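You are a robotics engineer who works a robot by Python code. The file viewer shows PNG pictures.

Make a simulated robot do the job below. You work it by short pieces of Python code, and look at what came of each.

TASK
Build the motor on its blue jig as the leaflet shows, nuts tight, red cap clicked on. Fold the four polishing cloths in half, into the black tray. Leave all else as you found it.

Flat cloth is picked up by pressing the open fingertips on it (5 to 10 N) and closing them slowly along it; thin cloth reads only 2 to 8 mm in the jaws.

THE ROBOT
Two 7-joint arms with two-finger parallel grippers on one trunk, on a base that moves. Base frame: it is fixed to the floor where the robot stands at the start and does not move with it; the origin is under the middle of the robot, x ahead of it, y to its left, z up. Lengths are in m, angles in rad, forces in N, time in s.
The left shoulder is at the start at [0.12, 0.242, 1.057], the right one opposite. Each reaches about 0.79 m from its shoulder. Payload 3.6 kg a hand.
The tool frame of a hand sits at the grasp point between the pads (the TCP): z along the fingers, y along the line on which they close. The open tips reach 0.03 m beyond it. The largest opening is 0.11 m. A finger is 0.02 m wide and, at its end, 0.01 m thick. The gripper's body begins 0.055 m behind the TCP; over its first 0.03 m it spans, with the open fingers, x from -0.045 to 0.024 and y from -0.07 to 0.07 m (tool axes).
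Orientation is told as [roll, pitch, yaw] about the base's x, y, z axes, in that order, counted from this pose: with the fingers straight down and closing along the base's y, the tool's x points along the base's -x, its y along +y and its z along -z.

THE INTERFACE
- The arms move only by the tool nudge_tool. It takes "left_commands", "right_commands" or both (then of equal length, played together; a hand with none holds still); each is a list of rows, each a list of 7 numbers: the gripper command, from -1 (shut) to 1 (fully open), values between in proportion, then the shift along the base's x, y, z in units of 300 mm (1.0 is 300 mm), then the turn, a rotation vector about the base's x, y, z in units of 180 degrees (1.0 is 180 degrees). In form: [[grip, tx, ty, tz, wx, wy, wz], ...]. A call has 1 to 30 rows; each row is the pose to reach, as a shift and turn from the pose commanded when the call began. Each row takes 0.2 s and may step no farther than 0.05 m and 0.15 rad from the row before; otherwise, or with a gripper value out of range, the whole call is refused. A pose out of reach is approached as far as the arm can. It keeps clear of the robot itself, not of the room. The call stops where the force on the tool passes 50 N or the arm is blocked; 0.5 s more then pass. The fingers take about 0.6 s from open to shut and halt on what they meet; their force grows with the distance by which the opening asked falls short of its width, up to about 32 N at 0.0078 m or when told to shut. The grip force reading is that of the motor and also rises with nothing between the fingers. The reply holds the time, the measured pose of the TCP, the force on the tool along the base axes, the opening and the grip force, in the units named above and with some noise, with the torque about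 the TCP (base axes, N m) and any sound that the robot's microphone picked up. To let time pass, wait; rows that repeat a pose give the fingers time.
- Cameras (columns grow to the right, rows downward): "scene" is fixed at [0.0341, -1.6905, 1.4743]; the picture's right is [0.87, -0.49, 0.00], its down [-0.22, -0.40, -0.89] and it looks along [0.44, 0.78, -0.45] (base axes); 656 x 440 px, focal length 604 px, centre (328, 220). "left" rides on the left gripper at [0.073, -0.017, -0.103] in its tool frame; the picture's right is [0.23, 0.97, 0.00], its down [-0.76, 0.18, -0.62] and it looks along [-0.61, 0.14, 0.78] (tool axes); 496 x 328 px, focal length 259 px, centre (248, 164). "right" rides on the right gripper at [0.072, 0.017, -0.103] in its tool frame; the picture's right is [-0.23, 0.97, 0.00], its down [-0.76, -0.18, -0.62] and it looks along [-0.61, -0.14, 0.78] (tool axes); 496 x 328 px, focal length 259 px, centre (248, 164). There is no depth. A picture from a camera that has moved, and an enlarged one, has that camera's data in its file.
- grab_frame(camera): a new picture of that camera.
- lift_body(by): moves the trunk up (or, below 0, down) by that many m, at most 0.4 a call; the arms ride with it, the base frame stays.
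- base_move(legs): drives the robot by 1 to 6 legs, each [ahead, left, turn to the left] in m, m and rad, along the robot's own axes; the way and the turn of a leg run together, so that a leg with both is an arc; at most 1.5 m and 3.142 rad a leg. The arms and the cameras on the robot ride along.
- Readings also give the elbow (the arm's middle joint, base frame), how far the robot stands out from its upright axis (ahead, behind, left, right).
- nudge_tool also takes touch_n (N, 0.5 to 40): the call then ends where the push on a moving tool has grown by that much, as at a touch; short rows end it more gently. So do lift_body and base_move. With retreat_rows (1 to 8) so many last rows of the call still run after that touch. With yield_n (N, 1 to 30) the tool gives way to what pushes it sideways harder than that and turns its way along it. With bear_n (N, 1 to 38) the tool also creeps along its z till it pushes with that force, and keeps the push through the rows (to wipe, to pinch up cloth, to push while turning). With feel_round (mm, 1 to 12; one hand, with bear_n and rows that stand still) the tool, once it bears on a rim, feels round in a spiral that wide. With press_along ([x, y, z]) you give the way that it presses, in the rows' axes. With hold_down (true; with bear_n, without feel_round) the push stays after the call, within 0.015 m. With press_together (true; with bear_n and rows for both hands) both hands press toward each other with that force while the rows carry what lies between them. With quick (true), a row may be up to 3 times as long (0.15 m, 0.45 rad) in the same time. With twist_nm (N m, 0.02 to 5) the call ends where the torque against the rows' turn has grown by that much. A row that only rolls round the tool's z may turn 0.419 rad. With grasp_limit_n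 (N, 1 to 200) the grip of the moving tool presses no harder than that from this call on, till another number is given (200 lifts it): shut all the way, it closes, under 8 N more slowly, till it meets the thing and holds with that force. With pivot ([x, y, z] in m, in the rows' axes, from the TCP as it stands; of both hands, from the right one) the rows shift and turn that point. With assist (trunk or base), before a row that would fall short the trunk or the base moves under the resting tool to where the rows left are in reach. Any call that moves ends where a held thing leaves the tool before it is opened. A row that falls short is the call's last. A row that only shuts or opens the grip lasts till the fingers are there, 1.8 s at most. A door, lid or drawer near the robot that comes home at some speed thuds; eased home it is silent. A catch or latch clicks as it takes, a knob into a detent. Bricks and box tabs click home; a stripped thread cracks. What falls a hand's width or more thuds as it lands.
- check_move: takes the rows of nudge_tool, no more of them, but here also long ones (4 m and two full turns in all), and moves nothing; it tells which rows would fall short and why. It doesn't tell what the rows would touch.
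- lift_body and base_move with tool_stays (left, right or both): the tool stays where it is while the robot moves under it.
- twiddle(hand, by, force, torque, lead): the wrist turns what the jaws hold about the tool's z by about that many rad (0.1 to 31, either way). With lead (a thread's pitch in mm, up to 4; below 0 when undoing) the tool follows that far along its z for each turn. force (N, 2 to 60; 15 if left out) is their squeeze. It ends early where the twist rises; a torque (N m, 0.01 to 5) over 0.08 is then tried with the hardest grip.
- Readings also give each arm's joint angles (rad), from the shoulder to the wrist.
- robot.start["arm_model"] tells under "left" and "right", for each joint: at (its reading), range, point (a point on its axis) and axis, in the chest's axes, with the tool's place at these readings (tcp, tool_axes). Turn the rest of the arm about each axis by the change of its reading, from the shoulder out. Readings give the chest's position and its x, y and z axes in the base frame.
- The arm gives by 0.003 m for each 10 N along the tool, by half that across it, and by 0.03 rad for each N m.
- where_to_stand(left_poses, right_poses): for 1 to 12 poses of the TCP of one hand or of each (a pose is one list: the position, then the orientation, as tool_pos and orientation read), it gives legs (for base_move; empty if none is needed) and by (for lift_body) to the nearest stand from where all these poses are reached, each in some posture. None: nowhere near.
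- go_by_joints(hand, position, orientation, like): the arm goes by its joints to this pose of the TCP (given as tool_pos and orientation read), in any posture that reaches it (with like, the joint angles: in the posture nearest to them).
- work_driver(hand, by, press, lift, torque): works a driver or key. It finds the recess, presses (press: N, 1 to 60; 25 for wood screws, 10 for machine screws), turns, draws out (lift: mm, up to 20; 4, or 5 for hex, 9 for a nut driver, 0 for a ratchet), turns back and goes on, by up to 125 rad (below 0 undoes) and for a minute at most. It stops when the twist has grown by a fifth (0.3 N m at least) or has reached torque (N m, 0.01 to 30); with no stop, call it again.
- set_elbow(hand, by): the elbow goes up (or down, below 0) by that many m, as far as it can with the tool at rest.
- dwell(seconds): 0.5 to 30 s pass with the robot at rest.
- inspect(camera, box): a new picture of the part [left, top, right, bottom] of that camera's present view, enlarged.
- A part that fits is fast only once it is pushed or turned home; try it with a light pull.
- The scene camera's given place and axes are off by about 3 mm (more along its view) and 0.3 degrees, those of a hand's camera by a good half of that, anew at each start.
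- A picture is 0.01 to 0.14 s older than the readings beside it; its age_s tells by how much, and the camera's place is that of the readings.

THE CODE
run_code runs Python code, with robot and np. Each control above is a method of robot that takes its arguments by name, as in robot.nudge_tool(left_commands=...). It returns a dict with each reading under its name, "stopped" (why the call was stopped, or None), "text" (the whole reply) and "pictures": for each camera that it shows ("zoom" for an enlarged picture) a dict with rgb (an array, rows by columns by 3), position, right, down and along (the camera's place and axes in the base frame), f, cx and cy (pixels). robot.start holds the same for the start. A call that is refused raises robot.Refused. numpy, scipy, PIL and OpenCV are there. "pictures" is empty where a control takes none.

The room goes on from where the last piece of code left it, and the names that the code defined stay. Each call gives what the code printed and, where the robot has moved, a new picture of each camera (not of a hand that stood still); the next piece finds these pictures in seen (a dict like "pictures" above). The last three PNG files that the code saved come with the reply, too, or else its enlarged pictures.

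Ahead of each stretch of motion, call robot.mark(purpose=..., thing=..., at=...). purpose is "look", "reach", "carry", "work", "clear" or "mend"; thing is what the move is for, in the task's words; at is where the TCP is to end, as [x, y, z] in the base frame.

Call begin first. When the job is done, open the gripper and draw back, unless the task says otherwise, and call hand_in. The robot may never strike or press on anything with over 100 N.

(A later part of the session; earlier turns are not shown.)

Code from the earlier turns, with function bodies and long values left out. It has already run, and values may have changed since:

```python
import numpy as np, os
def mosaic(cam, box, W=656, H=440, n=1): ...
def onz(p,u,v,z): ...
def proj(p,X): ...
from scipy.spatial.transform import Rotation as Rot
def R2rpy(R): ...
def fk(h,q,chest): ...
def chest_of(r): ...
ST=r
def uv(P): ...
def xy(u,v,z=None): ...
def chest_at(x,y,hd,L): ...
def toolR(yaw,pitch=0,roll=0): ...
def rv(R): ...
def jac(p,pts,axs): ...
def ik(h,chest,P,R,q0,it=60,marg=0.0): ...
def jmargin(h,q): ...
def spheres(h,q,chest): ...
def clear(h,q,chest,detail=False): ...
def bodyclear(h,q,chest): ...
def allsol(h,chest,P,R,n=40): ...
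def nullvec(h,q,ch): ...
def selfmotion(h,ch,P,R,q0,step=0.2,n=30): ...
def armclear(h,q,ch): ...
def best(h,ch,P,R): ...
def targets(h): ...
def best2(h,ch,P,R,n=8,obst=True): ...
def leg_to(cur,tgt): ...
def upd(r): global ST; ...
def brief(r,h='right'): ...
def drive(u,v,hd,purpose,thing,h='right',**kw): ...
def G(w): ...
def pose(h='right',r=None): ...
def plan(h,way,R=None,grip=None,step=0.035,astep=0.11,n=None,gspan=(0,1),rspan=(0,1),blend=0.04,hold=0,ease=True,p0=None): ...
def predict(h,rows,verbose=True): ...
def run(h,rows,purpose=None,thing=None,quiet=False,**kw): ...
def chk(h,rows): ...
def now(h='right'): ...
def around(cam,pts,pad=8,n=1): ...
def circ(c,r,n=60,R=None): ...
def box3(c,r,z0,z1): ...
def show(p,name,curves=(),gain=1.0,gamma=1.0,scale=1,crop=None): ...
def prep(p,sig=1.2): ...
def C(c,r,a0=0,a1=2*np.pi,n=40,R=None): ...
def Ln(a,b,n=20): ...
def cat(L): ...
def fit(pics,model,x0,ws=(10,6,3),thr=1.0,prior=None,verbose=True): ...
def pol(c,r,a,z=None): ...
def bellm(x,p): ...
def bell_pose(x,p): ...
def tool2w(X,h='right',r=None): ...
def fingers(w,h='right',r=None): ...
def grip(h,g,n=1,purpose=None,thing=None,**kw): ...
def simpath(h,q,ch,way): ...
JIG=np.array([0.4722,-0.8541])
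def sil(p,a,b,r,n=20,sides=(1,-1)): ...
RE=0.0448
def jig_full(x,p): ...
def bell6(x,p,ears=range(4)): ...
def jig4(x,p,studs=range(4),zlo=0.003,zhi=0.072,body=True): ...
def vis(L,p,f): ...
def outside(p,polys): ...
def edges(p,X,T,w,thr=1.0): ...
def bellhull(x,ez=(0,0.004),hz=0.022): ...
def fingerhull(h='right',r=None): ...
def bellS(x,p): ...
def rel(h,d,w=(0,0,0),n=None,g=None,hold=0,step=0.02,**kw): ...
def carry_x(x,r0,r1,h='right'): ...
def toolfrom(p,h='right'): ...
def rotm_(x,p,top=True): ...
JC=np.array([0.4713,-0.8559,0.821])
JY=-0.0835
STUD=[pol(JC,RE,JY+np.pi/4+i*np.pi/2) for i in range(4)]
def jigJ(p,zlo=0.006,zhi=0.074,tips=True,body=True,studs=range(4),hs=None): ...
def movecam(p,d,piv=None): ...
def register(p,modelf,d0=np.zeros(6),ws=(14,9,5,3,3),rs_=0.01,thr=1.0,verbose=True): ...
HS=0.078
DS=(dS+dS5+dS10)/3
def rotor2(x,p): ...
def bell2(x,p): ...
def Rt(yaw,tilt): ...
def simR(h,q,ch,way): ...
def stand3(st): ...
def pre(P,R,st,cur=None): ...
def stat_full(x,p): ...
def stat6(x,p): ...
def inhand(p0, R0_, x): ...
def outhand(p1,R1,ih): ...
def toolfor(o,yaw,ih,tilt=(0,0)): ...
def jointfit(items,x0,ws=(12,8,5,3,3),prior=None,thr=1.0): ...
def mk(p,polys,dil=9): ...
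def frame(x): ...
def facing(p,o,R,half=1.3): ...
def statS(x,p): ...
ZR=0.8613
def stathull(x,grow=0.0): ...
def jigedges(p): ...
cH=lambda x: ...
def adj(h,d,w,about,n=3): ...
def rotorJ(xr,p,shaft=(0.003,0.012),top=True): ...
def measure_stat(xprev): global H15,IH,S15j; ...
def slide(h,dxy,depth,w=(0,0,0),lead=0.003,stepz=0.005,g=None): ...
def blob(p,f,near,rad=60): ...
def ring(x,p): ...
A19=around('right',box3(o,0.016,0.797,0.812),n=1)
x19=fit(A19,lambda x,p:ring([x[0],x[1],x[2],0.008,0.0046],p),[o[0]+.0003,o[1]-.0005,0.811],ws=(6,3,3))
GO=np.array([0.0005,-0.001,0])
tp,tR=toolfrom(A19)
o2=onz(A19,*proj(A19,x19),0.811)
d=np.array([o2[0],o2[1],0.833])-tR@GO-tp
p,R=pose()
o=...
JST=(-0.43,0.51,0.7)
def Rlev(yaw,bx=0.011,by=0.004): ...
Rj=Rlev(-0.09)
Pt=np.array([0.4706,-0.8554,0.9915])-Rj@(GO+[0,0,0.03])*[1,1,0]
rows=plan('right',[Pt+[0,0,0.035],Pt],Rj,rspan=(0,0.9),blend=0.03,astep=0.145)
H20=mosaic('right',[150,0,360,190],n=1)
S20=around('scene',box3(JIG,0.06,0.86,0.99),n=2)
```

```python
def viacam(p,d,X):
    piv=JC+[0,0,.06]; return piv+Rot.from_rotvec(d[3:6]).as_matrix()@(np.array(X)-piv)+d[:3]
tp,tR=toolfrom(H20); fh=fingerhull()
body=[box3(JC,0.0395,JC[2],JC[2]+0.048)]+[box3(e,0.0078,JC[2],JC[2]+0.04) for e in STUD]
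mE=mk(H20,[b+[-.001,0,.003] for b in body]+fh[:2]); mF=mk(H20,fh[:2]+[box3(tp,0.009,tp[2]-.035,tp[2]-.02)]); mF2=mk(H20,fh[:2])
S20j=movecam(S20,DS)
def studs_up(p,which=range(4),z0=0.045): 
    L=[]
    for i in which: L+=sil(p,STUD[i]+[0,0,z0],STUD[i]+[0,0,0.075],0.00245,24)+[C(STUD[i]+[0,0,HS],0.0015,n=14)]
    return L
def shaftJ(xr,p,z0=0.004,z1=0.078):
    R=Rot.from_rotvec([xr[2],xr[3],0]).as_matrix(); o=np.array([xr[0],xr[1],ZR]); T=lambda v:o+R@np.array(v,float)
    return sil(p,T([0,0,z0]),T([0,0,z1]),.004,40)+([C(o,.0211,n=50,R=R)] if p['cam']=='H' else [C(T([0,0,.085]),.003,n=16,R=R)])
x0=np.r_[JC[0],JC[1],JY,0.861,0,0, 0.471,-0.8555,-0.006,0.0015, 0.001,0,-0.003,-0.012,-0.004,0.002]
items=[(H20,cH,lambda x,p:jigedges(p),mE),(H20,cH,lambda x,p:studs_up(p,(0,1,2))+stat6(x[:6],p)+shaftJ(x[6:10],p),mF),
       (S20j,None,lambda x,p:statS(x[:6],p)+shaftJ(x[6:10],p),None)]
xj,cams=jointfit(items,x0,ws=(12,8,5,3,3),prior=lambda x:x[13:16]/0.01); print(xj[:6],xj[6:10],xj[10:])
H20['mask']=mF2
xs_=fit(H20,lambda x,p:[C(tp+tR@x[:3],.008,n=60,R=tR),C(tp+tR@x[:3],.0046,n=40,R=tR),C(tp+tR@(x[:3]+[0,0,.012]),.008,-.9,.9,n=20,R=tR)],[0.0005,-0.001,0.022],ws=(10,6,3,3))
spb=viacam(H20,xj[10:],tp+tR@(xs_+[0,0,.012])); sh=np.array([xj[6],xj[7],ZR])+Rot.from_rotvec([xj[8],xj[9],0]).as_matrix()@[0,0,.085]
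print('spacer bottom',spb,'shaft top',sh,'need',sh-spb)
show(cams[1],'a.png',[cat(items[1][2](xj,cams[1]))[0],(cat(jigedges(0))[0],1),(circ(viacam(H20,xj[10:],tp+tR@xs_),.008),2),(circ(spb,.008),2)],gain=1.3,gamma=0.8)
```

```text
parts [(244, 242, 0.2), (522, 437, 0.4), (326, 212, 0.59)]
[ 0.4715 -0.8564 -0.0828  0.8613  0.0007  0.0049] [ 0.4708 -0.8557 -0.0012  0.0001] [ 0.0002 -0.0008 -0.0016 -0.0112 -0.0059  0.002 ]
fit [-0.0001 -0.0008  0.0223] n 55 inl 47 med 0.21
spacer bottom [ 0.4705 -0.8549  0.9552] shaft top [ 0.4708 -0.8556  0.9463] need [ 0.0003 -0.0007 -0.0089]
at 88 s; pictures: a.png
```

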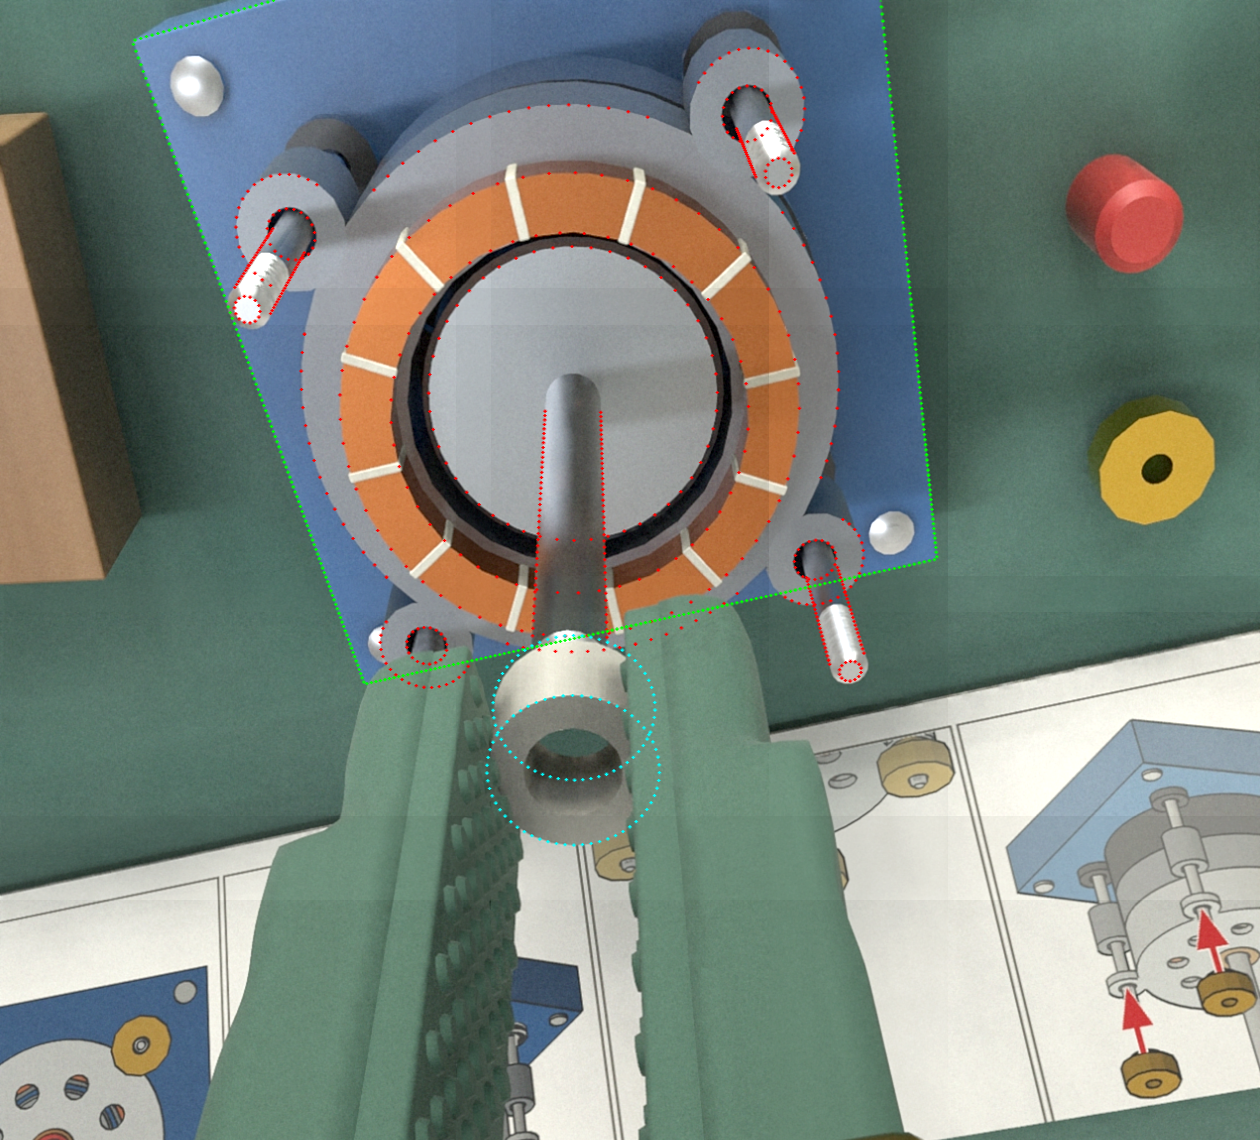

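```python
r=run('right',slide('right',[0.0003,-0.0007],0.0965,lead=0.005),'carry','spacer',touch_n=5)
H21=mosaic('right',[170,40,330,190],n=1); show(H21,'a.png',gain=1.3,gamma=0.8)
S21=around('scene',box3(JIG,0.06,0.84,0.96),n=1); show(S21,'b.png',gain=1.3,gamma=0.8,scale=1.5)
```

```text
t 93.4 stopped stopped in row 21 (right hand): the force on the tool changed by as much as was asked; the commanded pose now lies on the row's line, as far along as the tool got | pos [ 0.4722 -0.8559  0.8972] uv [0.1045 0.2001 0.8972] ori [ 0.012  0.005 -0.091] F [-0.9, 0.3, 1.1] M [0.01, 0.0, 0.0] w 0.0131 gf 32.3
   q [ 0.133  1.822 -1.091  1.773  1.906 -0.609  0.803] elbow [-0.03   0.129  1.334] chest [-0.0127 -0.4862  1.2819] base [-0.0389, -0.5054, 0.626]
    ["right joints allow a turn about the tool's z of: [2.967, -3.84]", "stopped in row 21 (right hand): the force on the tool changed by as much as was asked; the commanded pose now lies on the row's line, as far along as the tool got"]
at 93 s; pictures: scene, right, a.png, b.png
```

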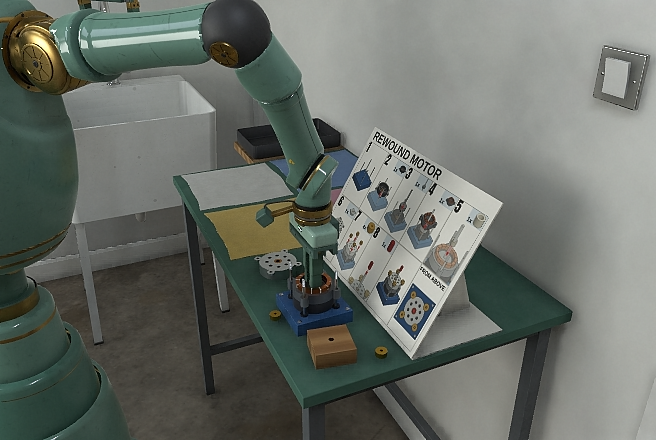

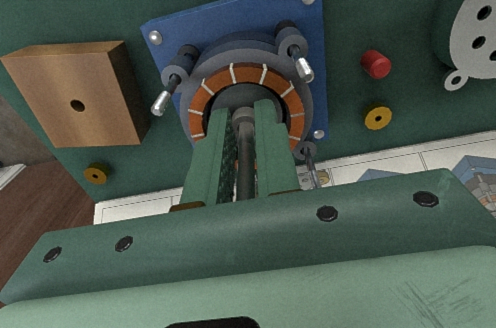

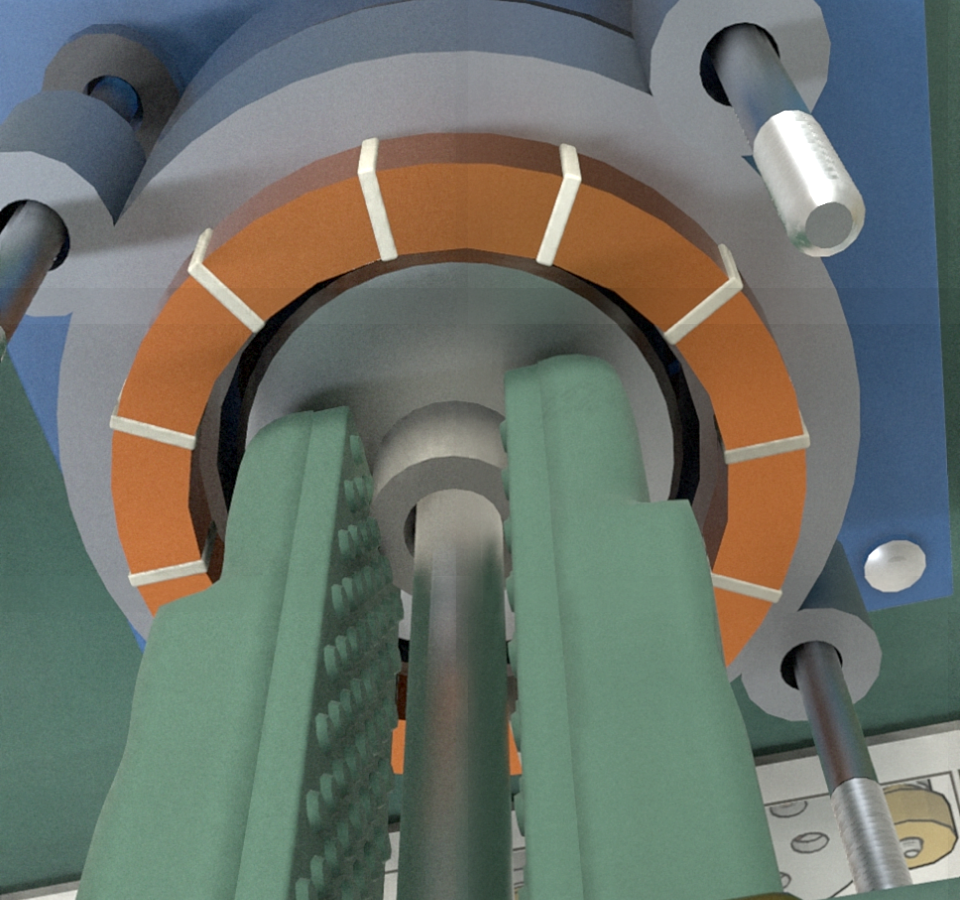

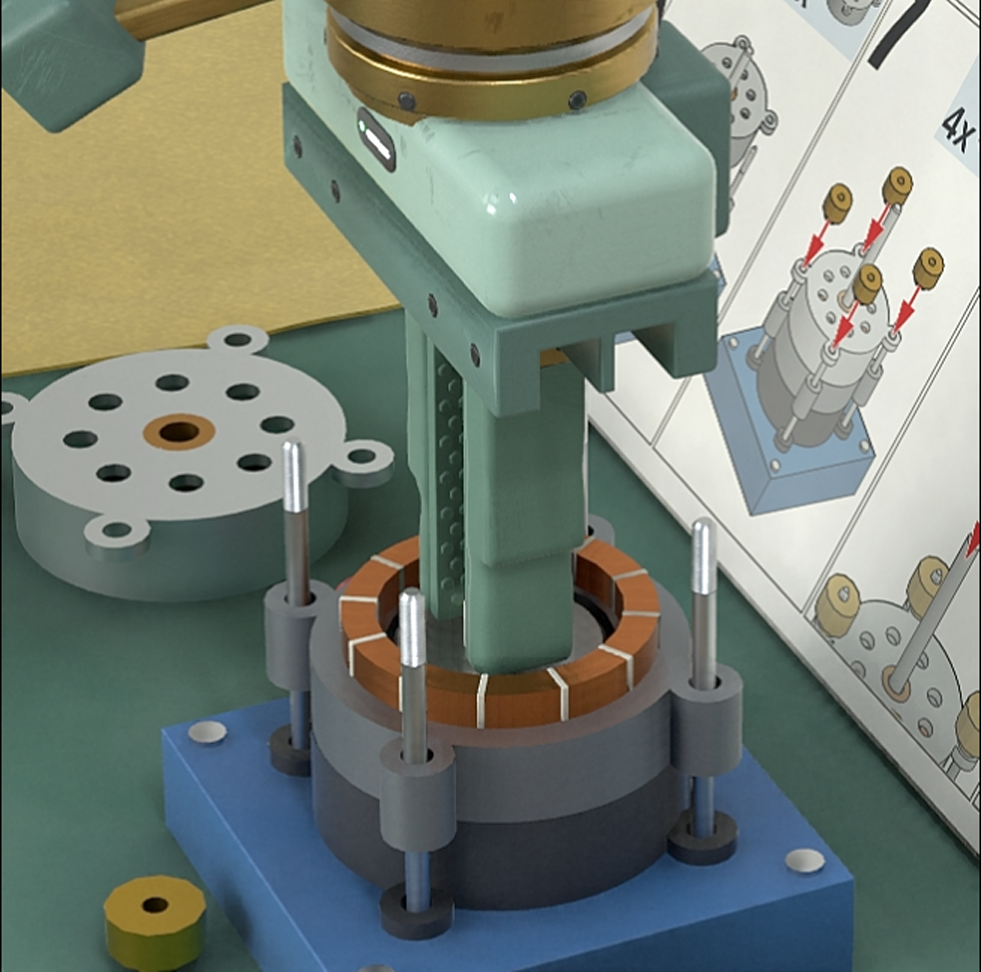

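```python
grip('right',G(0.020),1,'clear','spacer',quiet=True)
p,R=pose(); GB=np.array([0.4785,-0.6812]); Rg=Rlev(0.025)
rows=plan('right',[p+[0,0,0.115],[GB[0],GB[1]-0.03,0.99],[GB[0],GB[1]+0.001,0.885]],Rg,grip=G(0.098),gspan=(0.2,0.75),rspan=(0.3,1),blend=0.03,step=0.035); print(len(rows)); predict('right',rows)
print(np.round(np.array([p+np.array(r_[1:4])*.3 for r_ in rows]),3)[:8])
if chk('right',rows): run('right',rows,'reach','grey end bell')
def grey6(x,p,ears=range(4),rim=True):
    R,o,T=frame(x); L=[C(o,.0075,n=30,R=R),C(o,.0045,n=30,R=R)]
    for i in ears:
        a=np.pi/4+i*np.pi/2; e=T(pol([0,0,0],RE,a)); L+=[C(e,.0075,a-1.7,a+1.7,20,R=R),C(e,.00325,n=20,R=R)]
    if rim:
        for i in range(4): a=np.pi/4+i*np.pi/2; L.append(C(o,.0392,a+0.25,a+np.pi/2-0.25,20,R=R))
    for i in range(8): L.append(C(T(pol([0,0,0],.0232,np.pi/8+i*np.pi/4)),.004,n=16,R=R))
    return L
A22=around('right',box3(GB,0.056,0.81,0.825),n=1)
show(A22,'a.png',[cat(grey6([GB[0],GB[1],0.025,0.821,0,0],A22))[0]],gain=1.1,gamma=0.9)
S22=around('scene',box3(JIG,0.06,0.84,0.96),n=1); show(S22,'b.png',gain=1.3,gamma=0.8,scale=1.5)
```

```text
12
pred q [-1.06  1.88  0.27  1.92  1.58 -0.81  1.47] True end (np.float64(0.128), 'box', np.float64(0.408), 'box') arm 0.186 worst 0.128 elbow [0.03 0.2  1.3 ]
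[[ 0.472 -0.855  0.911]
 [ 0.472 -0.855  0.938]
 [ 0.472 -0.855  0.971]
 [ 0.472 -0.848  1.003]
 [ 0.474 -0.816  1.006]
 [ 0.475 -0.782  1.001]
 [ 0.477 -0.749  0.996]
 [ 0.478 -0.718  0.985]]
check: every row is in reach
t 97.0 stopped None | pos [ 0.4789 -0.6811  0.8849] uv [0.0973 0.3749 0.8849] ori [ 0.009 -0.002  0.021] F [0.0, 0.3, -0.3] M [-0.03, 0.0, 0.0] w 0.0978 gf 0.0
   q [-1.033  1.904  0.23   1.92   1.569 -0.778  1.482] elbow [0.036 0.206 1.303] chest [-0.0123 -0.4865  1.282 ] base [-0.0389, -0.5054, 0.624]
    ["right joints allow a turn about the tool's z of: [1.396, -4.363]"]
at 97 s; pictures: scene, right, a.png, b.png
```

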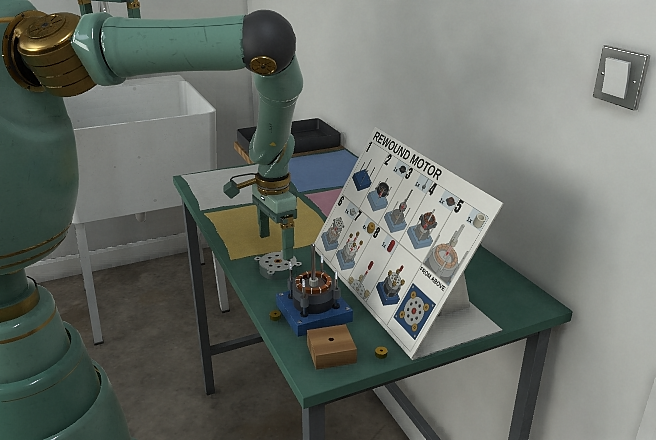

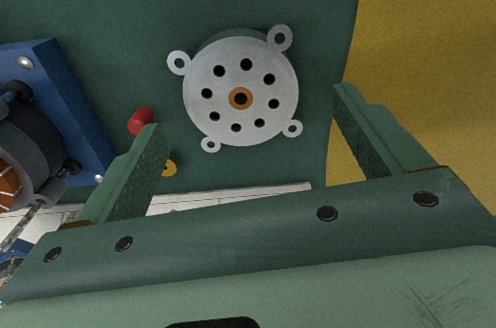

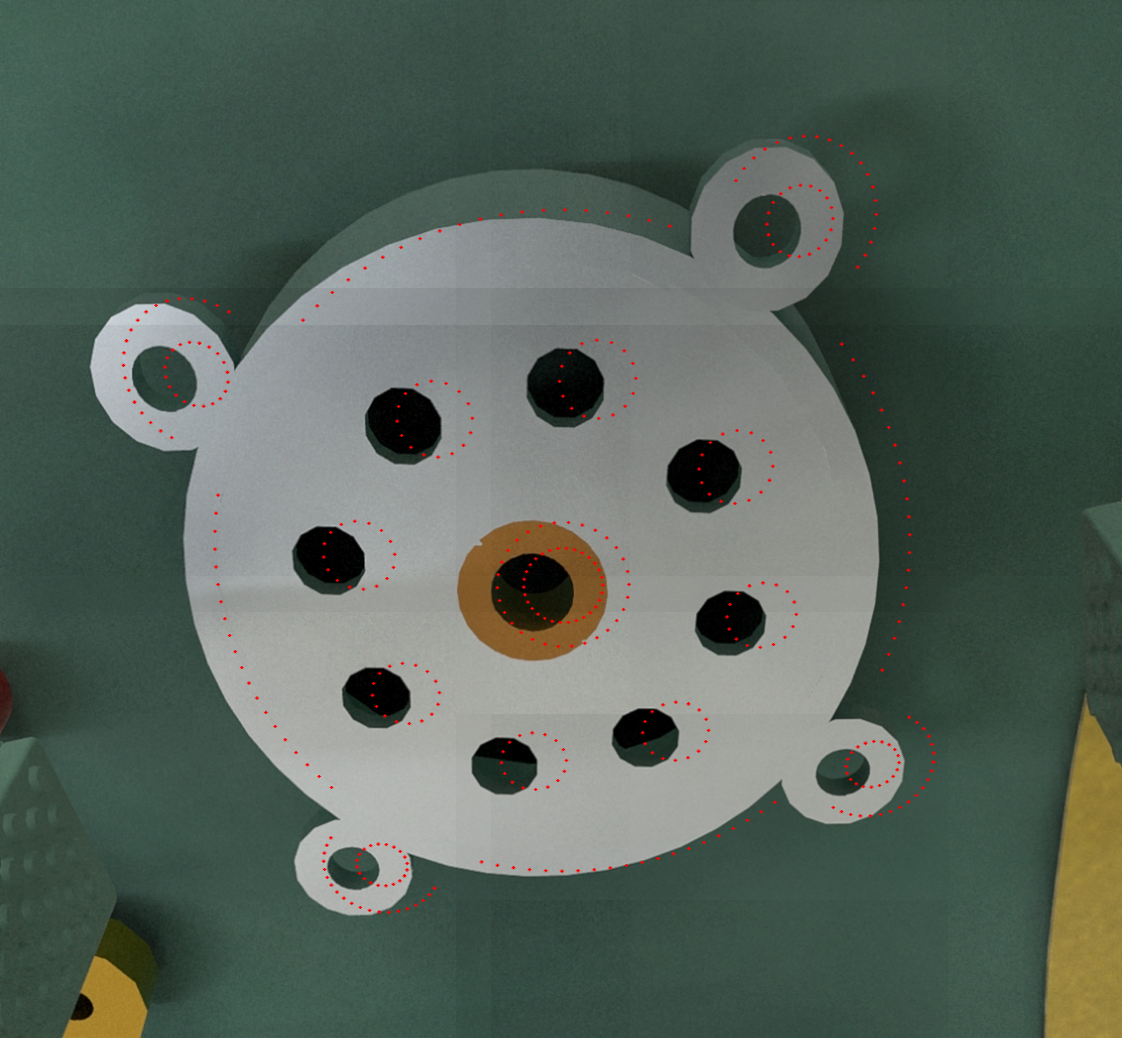

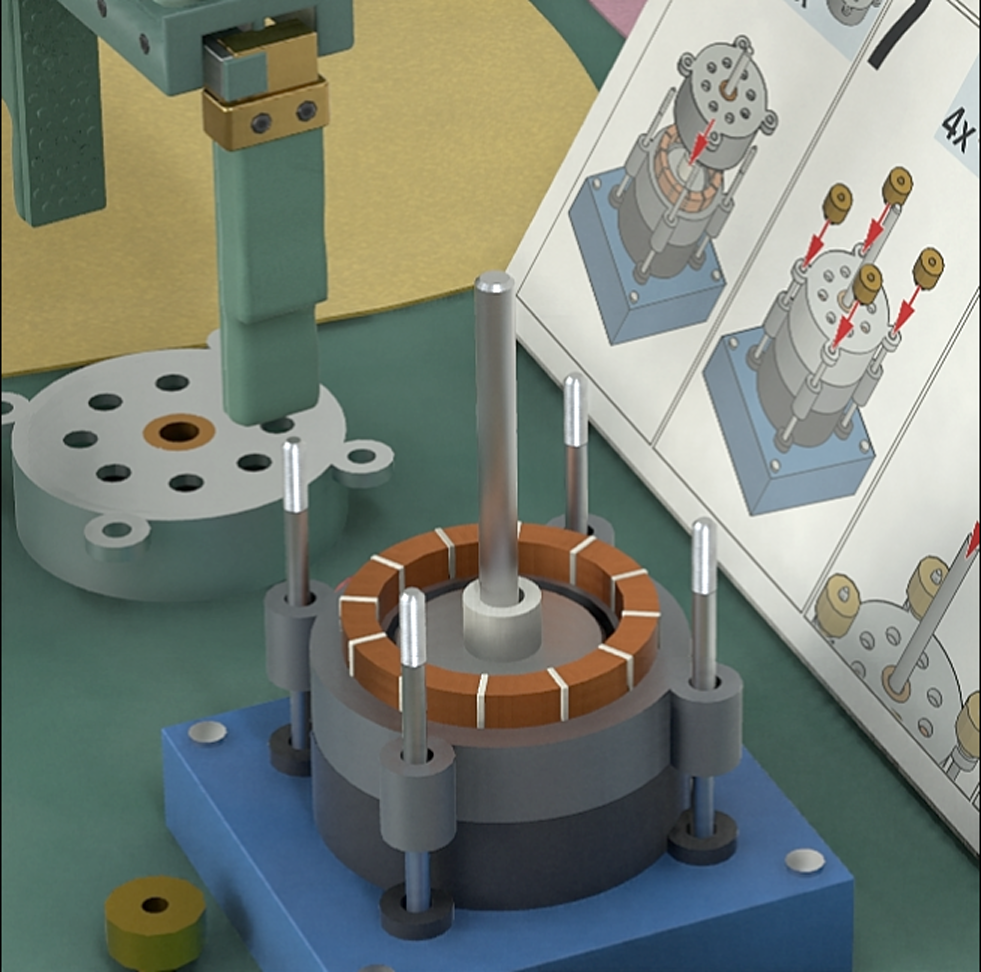

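```python
def grey6(x,p,ears=range(4),rim=True):
    R,o,T=frame(x); L=[C(o,.0085,n=30,R=R),C(o,.0046,n=30,R=R)]
    for i in ears:
        a=np.pi/4+i*np.pi/2; e=T(pol([0,0,0],RE,a)); L+=[C(e,.0075,a-1.7,a+1.7,20,R=R),C(e,.00325,n=20,R=R)]
    if rim:
        for i in range(4): a=np.pi/4+i*np.pi/2; L.append(C(o,.0392,a+0.25,a+np.pi/2-0.25,20,R=R))
    for i in range(8): L.append(C(T(pol([0,0,0],.0232,np.pi/8+i*np.pi/4)),.0041,n=16,R=R))
    return L
o=onz(A22,532,591,0.821); x22=fit(A22,grey6,[o[0],o[1],0.025,0.821,0,0],ws=(8,5,3,3))
tp,tR=toolfrom(A22); print(tp,R2rpy(tR))
Rw=Rot.from_rotvec([x22[4],x22[5],0]).as_matrix()@toolR(x22[2]); 
Pw=x22[[0,1,3]]-Rw@(GO+[0,0,0.017]); print(Pw-tp, rv(Rw@tR.T))
rows=rel('right',Pw-tp,rv(Rw@tR.T),step=0.015,g=G(0.092)); predict('right',rows)
if chk('right',rows):
    run('right',rows,'reach','grey end bell'); grip('right',-1.0)
```

```text
fit [ 0.4784 -0.6847  0.0187  0.8215  0.007   0.0045] n 428 inl 382 med 0.38
[ 0.478  -0.6809  0.885 ] [ 0.01   -0.0009  0.0213]
[ 0.0009 -0.0029 -0.0465] [-0.003   0.0052 -0.0026]
pred q [-1.15  2.23  0.05  1.8   1.51 -0.32  1.52] False end (np.float64(0.1), 'box', np.float64(0.393), 'box') arm 0.161 worst 0.100 elbow [0.07 0.29 1.32]
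check: right hand would fall short: row 4, 5 (row 4: joint 1 at its end (1 is at the shoulder); short by 0.005 m and 0.0 rad; another posture of the arm reaches the last pose; with assist the robot looks for a place from which the rows are in reach)
at 97 s; pictures: scene
```

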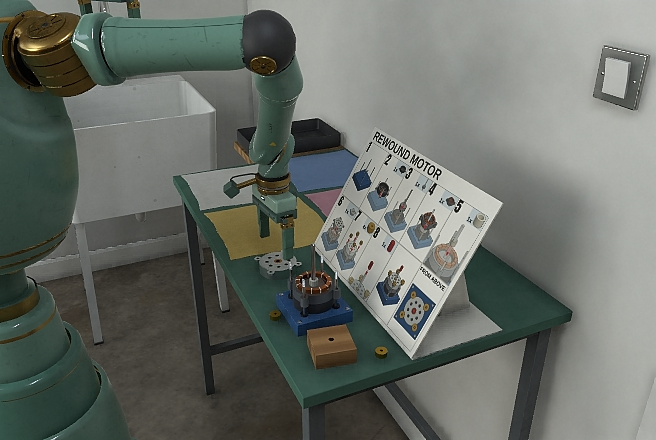

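```python
q=np.array(ST['right_joint angles']); ch=chest_of(ST); p,R,_,_=fk('right',q,ch)
fam=selfmotion('right',ch,p,R,q,0.15,25); fam.sort(key=lambda q:fk('right',q,ch)[2][3][2])
for qq in fam[::2]:
    o=simR('right',qq,ch,[(p+[0,0,-0.047],R),(p+[0,0,0.11],R),(xy(0.103,0.2,1.0),Rj),(xy(0.103,0.2,0.9),Rj)])
    print(qq.round(2),uv(fk('right',qq,ch)[2][3]).round(3),[(round(a[0][0],2),a[1]) for a in o])
```

```text
[-1.09  1.85  0.33  1.92  1.57 -0.85  1.48] [0.029 0.193 1.292] [(np.float64(-1.15), False), (np.float64(-0.39), True), (np.float64(0.19), True), (np.float64(0.01), True)]
[-1.    1.97  0.14  1.92  1.57 -0.69  1.48] [0.042 0.22  1.316] [(np.float64(-1.15), False), (np.float64(-0.4), True), (np.float64(0.18), True), (np.float64(0.0), True)]
[-0.97  2.13 -0.01  1.92  1.58 -0.49  1.48] [0.054 0.259 1.338] [(np.float64(-1.15), False), (np.float64(-0.43), True), (np.float64(0.15), True), (np.float64(-0.04), True)]
[-0.99  2.31 -0.12  1.92  1.6  -0.28  1.47] [0.063 0.305 1.355] [(np.float64(-1.15), False), (np.float64(-0.47), True), (np.float64(0.12), True), (np.float64(-0.1), True)]
[-1.03  2.45 -0.22  1.92  1.68 -0.09  1.4 ] [0.065 0.348 1.362] [(np.float64(-1.15), False), (np.float64(-0.49), True), (np.float64(0.09), True), (np.float64(-0.16), True)]
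[-1.04  2.5  -0.25  1.92  1.87 -0.03  1.21] [0.065 0.361 1.363] [(np.float64(-1.15), False), (np.float64(-0.51), True), (np.float64(0.08), True), (np.float64(-0.18), True)]
[-1.04  2.51 -0.25  1.92  2.08 -0.02  1.  ] [0.065 0.364 1.363] [(np.float64(-1.15), False), (np.float64(-0.54), True), (np.float64(0.03), True), (np.float64(-0.27), True)]
[-1.05  2.51 -0.25  1.92  2.3  -0.02  0.79] [0.065 0.366 1.363] [(np.float64(-1.15), False), (np.float64(-0.57), True), (np.float64(-0.04), True), (np.float64(-0.4), True)]
[-1.05  2.52 -0.26  1.92  2.51 -0.01  0.58] [0.065 0.367 1.363] [(np.float64(-1.15), False), (np.float64(-0.6), True), (np.float64(-0.12), True), (np.float64(-0.51), True)]
[-1.05  2.52 -0.26  1.92  2.72 -0.01  0.36] [0.065 0.367 1.363] [(np.float64(-1.15), False), (np.float64(-0.62), False), (np.float64(-0.19), True), (np.float64(-0.58), True)]
at 97 s; pictures: none, as the robot has not moved
```

```python
d=Pw-tp
run('right',rel('right',[d[0],d[1],d[2]+0.04],rv(Rw@tR.T),n=2,g=G(0.093)),'reach','grey end bell')
robot.mark(purpose='reach',thing='grey end bell',at=[float(a) for a in Pw])
r=upd(robot.lift_body(by=-0.04)); brief(r)
A23=around('right',box3(GB,0.056,0.81,0.825),n=1); tp,tR=toolfrom(A23)
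x23=fit(A23,grey6,x22,ws=(24,14,8,4,3)); print('in tool',inhand(tp,tR,x23))
show(A23,'a.png',[cat(grey6(x23,A23))[0]],gain=1.1,gamma=0.9)
```

```text
t 97.9 stopped None | pos [ 0.4801 -0.6833  0.8789] uv [0.0986 0.3728 0.8789] ori [0.007 0.007 0.024] F [-0.1, -0.4, -0.2] M [0.06, -0.01, -0.01] w 0.0927 gf 0.0
   q [-1.058  1.936  0.216  1.897  1.581 -0.73   1.454] elbow [0.04  0.214 1.305] chest [-0.0121 -0.4862  1.2824] base [-0.0389, -0.5054, 0.626]
    ["right joints allow a turn about the tool's z of: [2.793, -4.363]"]
t 99.0 stopped None | pos [ 0.479  -0.6839  0.8389] uv [0.0976 0.3721 0.8389] ori [0.009 0.005 0.022] F [-0.2, -0.1, -0.2] M [0.02, -0.03, -0.01] w 0.0927 gf 0.0
   q [-0.962  2.058  0.028  1.925  1.539 -0.548  1.489] elbow [0.056 0.246 1.287] chest [-0.0052 -0.4807  1.2428] base [-0.0389, -0.5054, 0.626]
fit [ 0.4785 -0.6852  0.0181  0.8214  0.0062  0.0046] n 428 inl 344 med 0.51
in tool (array([-0.0005, -0.0015,  0.0174]), array([[-1.    , -0.0057,  0.0011],
       [-0.0057,  1.    ,  0.0027],
       [-0.0011,  0.0027, -1.    ]]))
at 99 s; pictures: scene, right, left, a.png
```

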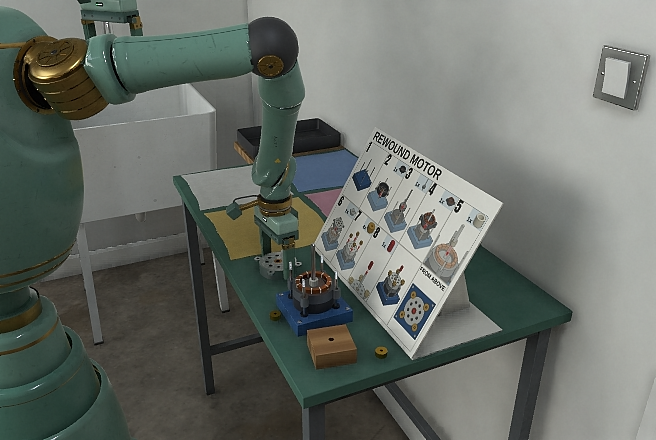

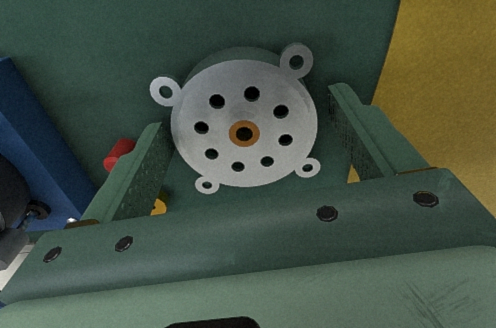

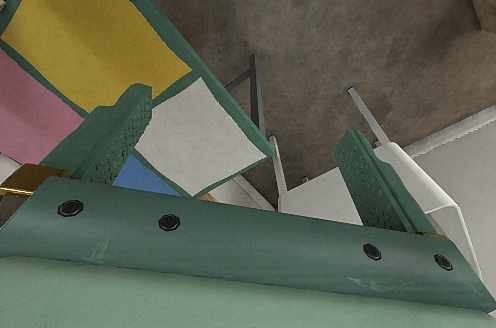

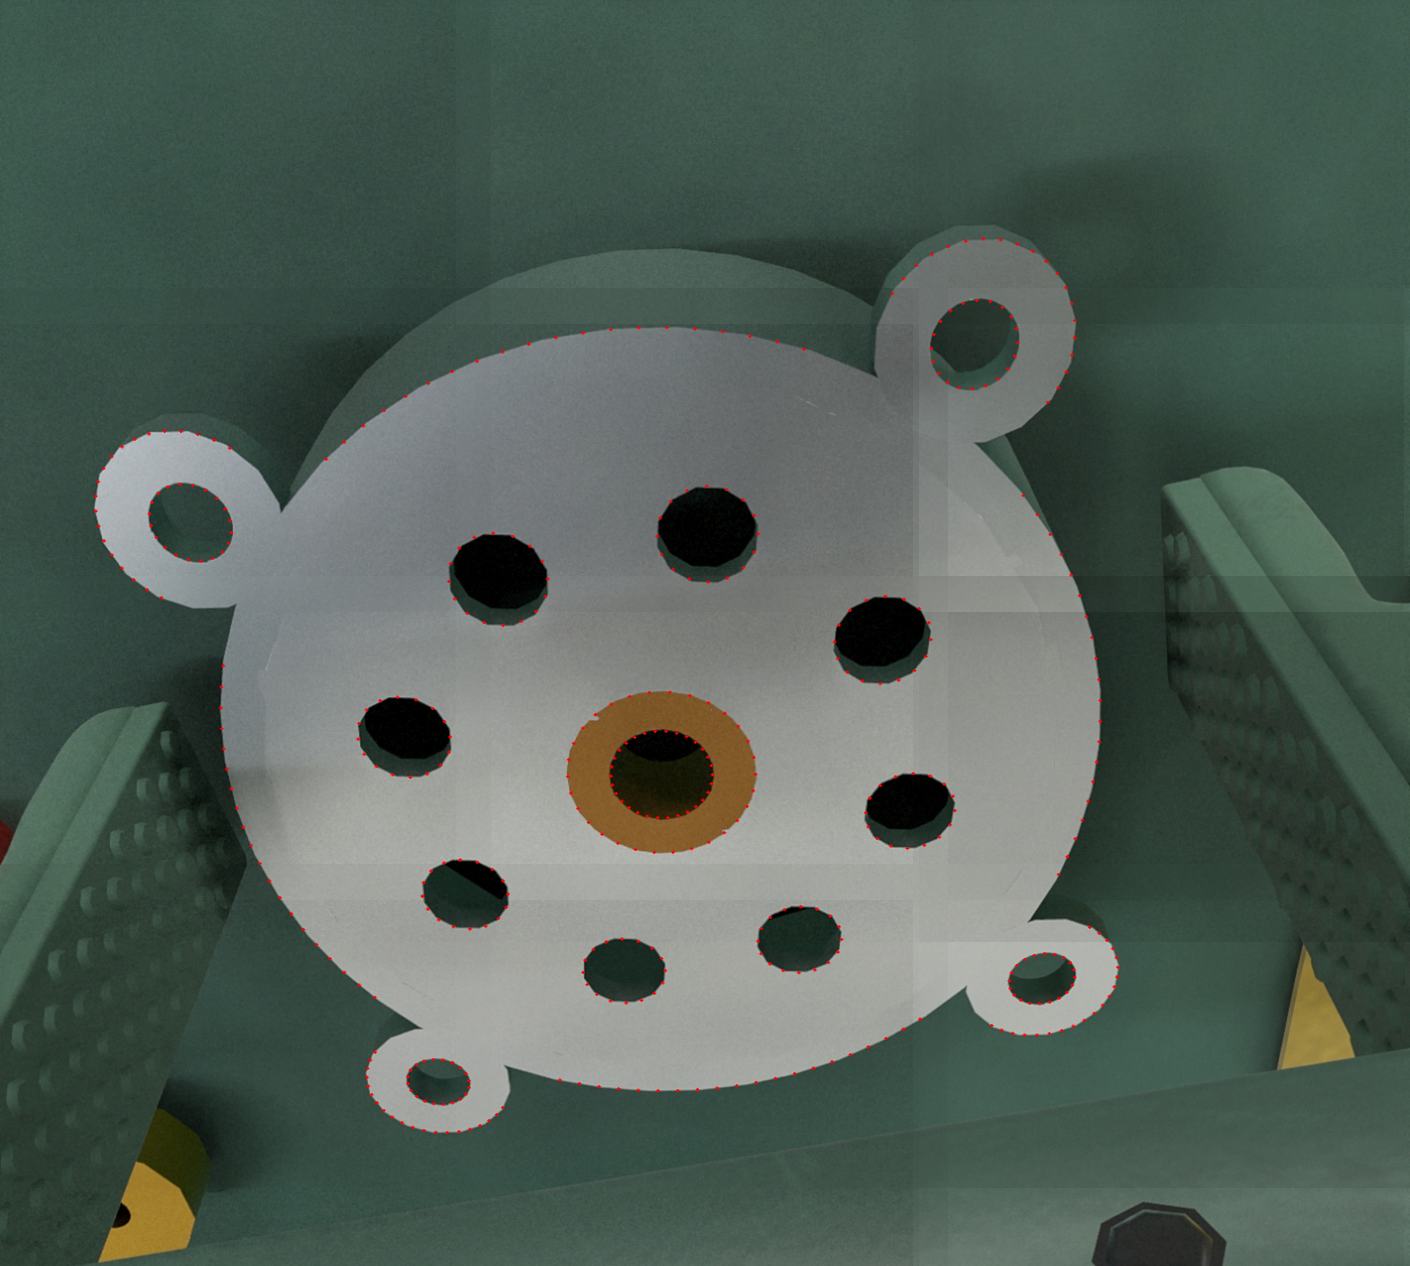

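```python
grip('right',-1.0)
IH=(np.array([-0.0005,-0.001,0.0174]),inhand(tp,tR,x23)[1])
Pt,Rtg=toolfor([0.4712,-0.8552,0.964],JY,IH,tilt=(0.011,0.005)); print(Pt,R2rpy(Rtg))
p,R=pose()
rows=plan('right',[[p[0],p[1],0.93],[p[0],p[1]-0.05,1.008],[Pt[0],Pt[1],1.008],Pt],Rtg,rspan=(0.2,0.8),blend=0.025,step=0.028); print(len(rows)); predict('right',rows)
print(np.round(np.array([p+np.array(r_[1:4])*.3 for r_ in rows]),3))
if chk('right',rows): run('right',rows,'carry','grey end bell')
H24=mosaic('right',[130,0,360,210],n=1); H24['cam']='H'
S24=around('scene',box3(JIG,0.07,0.85,0.99),n=2); S24['cam']='S'
show(H24,'a.png',gain=1.1,gamma=0.9); show(S24,'b.png',gain=1.3,gamma=0.8,scale=1.5)
```

```text
t 100.0 stopped None | pos [ 0.4796 -0.6839  0.8384] uv [0.0982 0.3721 0.8384] ori [0.005 0.005 0.024] F [-0.4, -0.1, -0.2] M [-0.04, -0.04, -0.01] w 0.0757 gf 32.3
   q [-0.963  2.059  0.03   1.923  1.541 -0.55   1.489] elbow [0.056 0.246 1.287] chest [-0.0047 -0.4806  1.2427] base [-0.0389, -0.5054, 0.626]
    ["right joints allow a turn about the tool's z of: [1.396, -6.283]"]
[ 0.4709 -0.8544  0.9814] [ 0.0133  0.0069 -0.0778]
14
pred q [ 0.33  2.17 -1.13  1.98  2.23 -0.75  0.63] True end (np.float64(0.169), 'box', np.float64(0.401), 'box') arm 0.228 worst 0.108 elbow [-0.07  0.14  1.39]
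[[ 0.48  -0.684  0.849]
 [ 0.48  -0.684  0.869]
 [ 0.48  -0.684  0.895]
 [ 0.48  -0.685  0.921]
 [ 0.48  -0.694  0.945]
 [ 0.48  -0.708  0.967]
 [ 0.48  -0.722  0.989]
 [ 0.479 -0.742  1.005]
 [ 0.477 -0.767  1.008]
 [ 0.475 -0.793  1.008]
 [ 0.473 -0.819  1.008]
 [ 0.472 -0.845  1.008]
 [ 0.471 -0.854  0.992]
 [ 0.471 -0.854  0.981]]
check: every row is in reach
t 103.3 stopped None | pos [ 0.4706 -0.8537  0.9818] uv [0.1028 0.2022 0.9818] ori [ 0.015  0.009 -0.082] F [-0.4, 0.2, -1.0] M [-0.01, -0.06, -0.01] w 0.0757 gf 32.5
   q [ 0.328  2.175 -1.134  1.977  2.238 -0.749  0.63 ] elbow [-0.072  0.142  1.395] chest [-0.0049 -0.4807  1.2427] base [-0.0389, -0.5054, 0.626]
    ["right joints allow a turn about the tool's z of: [2.967, -4.014]"]
at 103 s; pictures: scene, right, a.png, b.png
```

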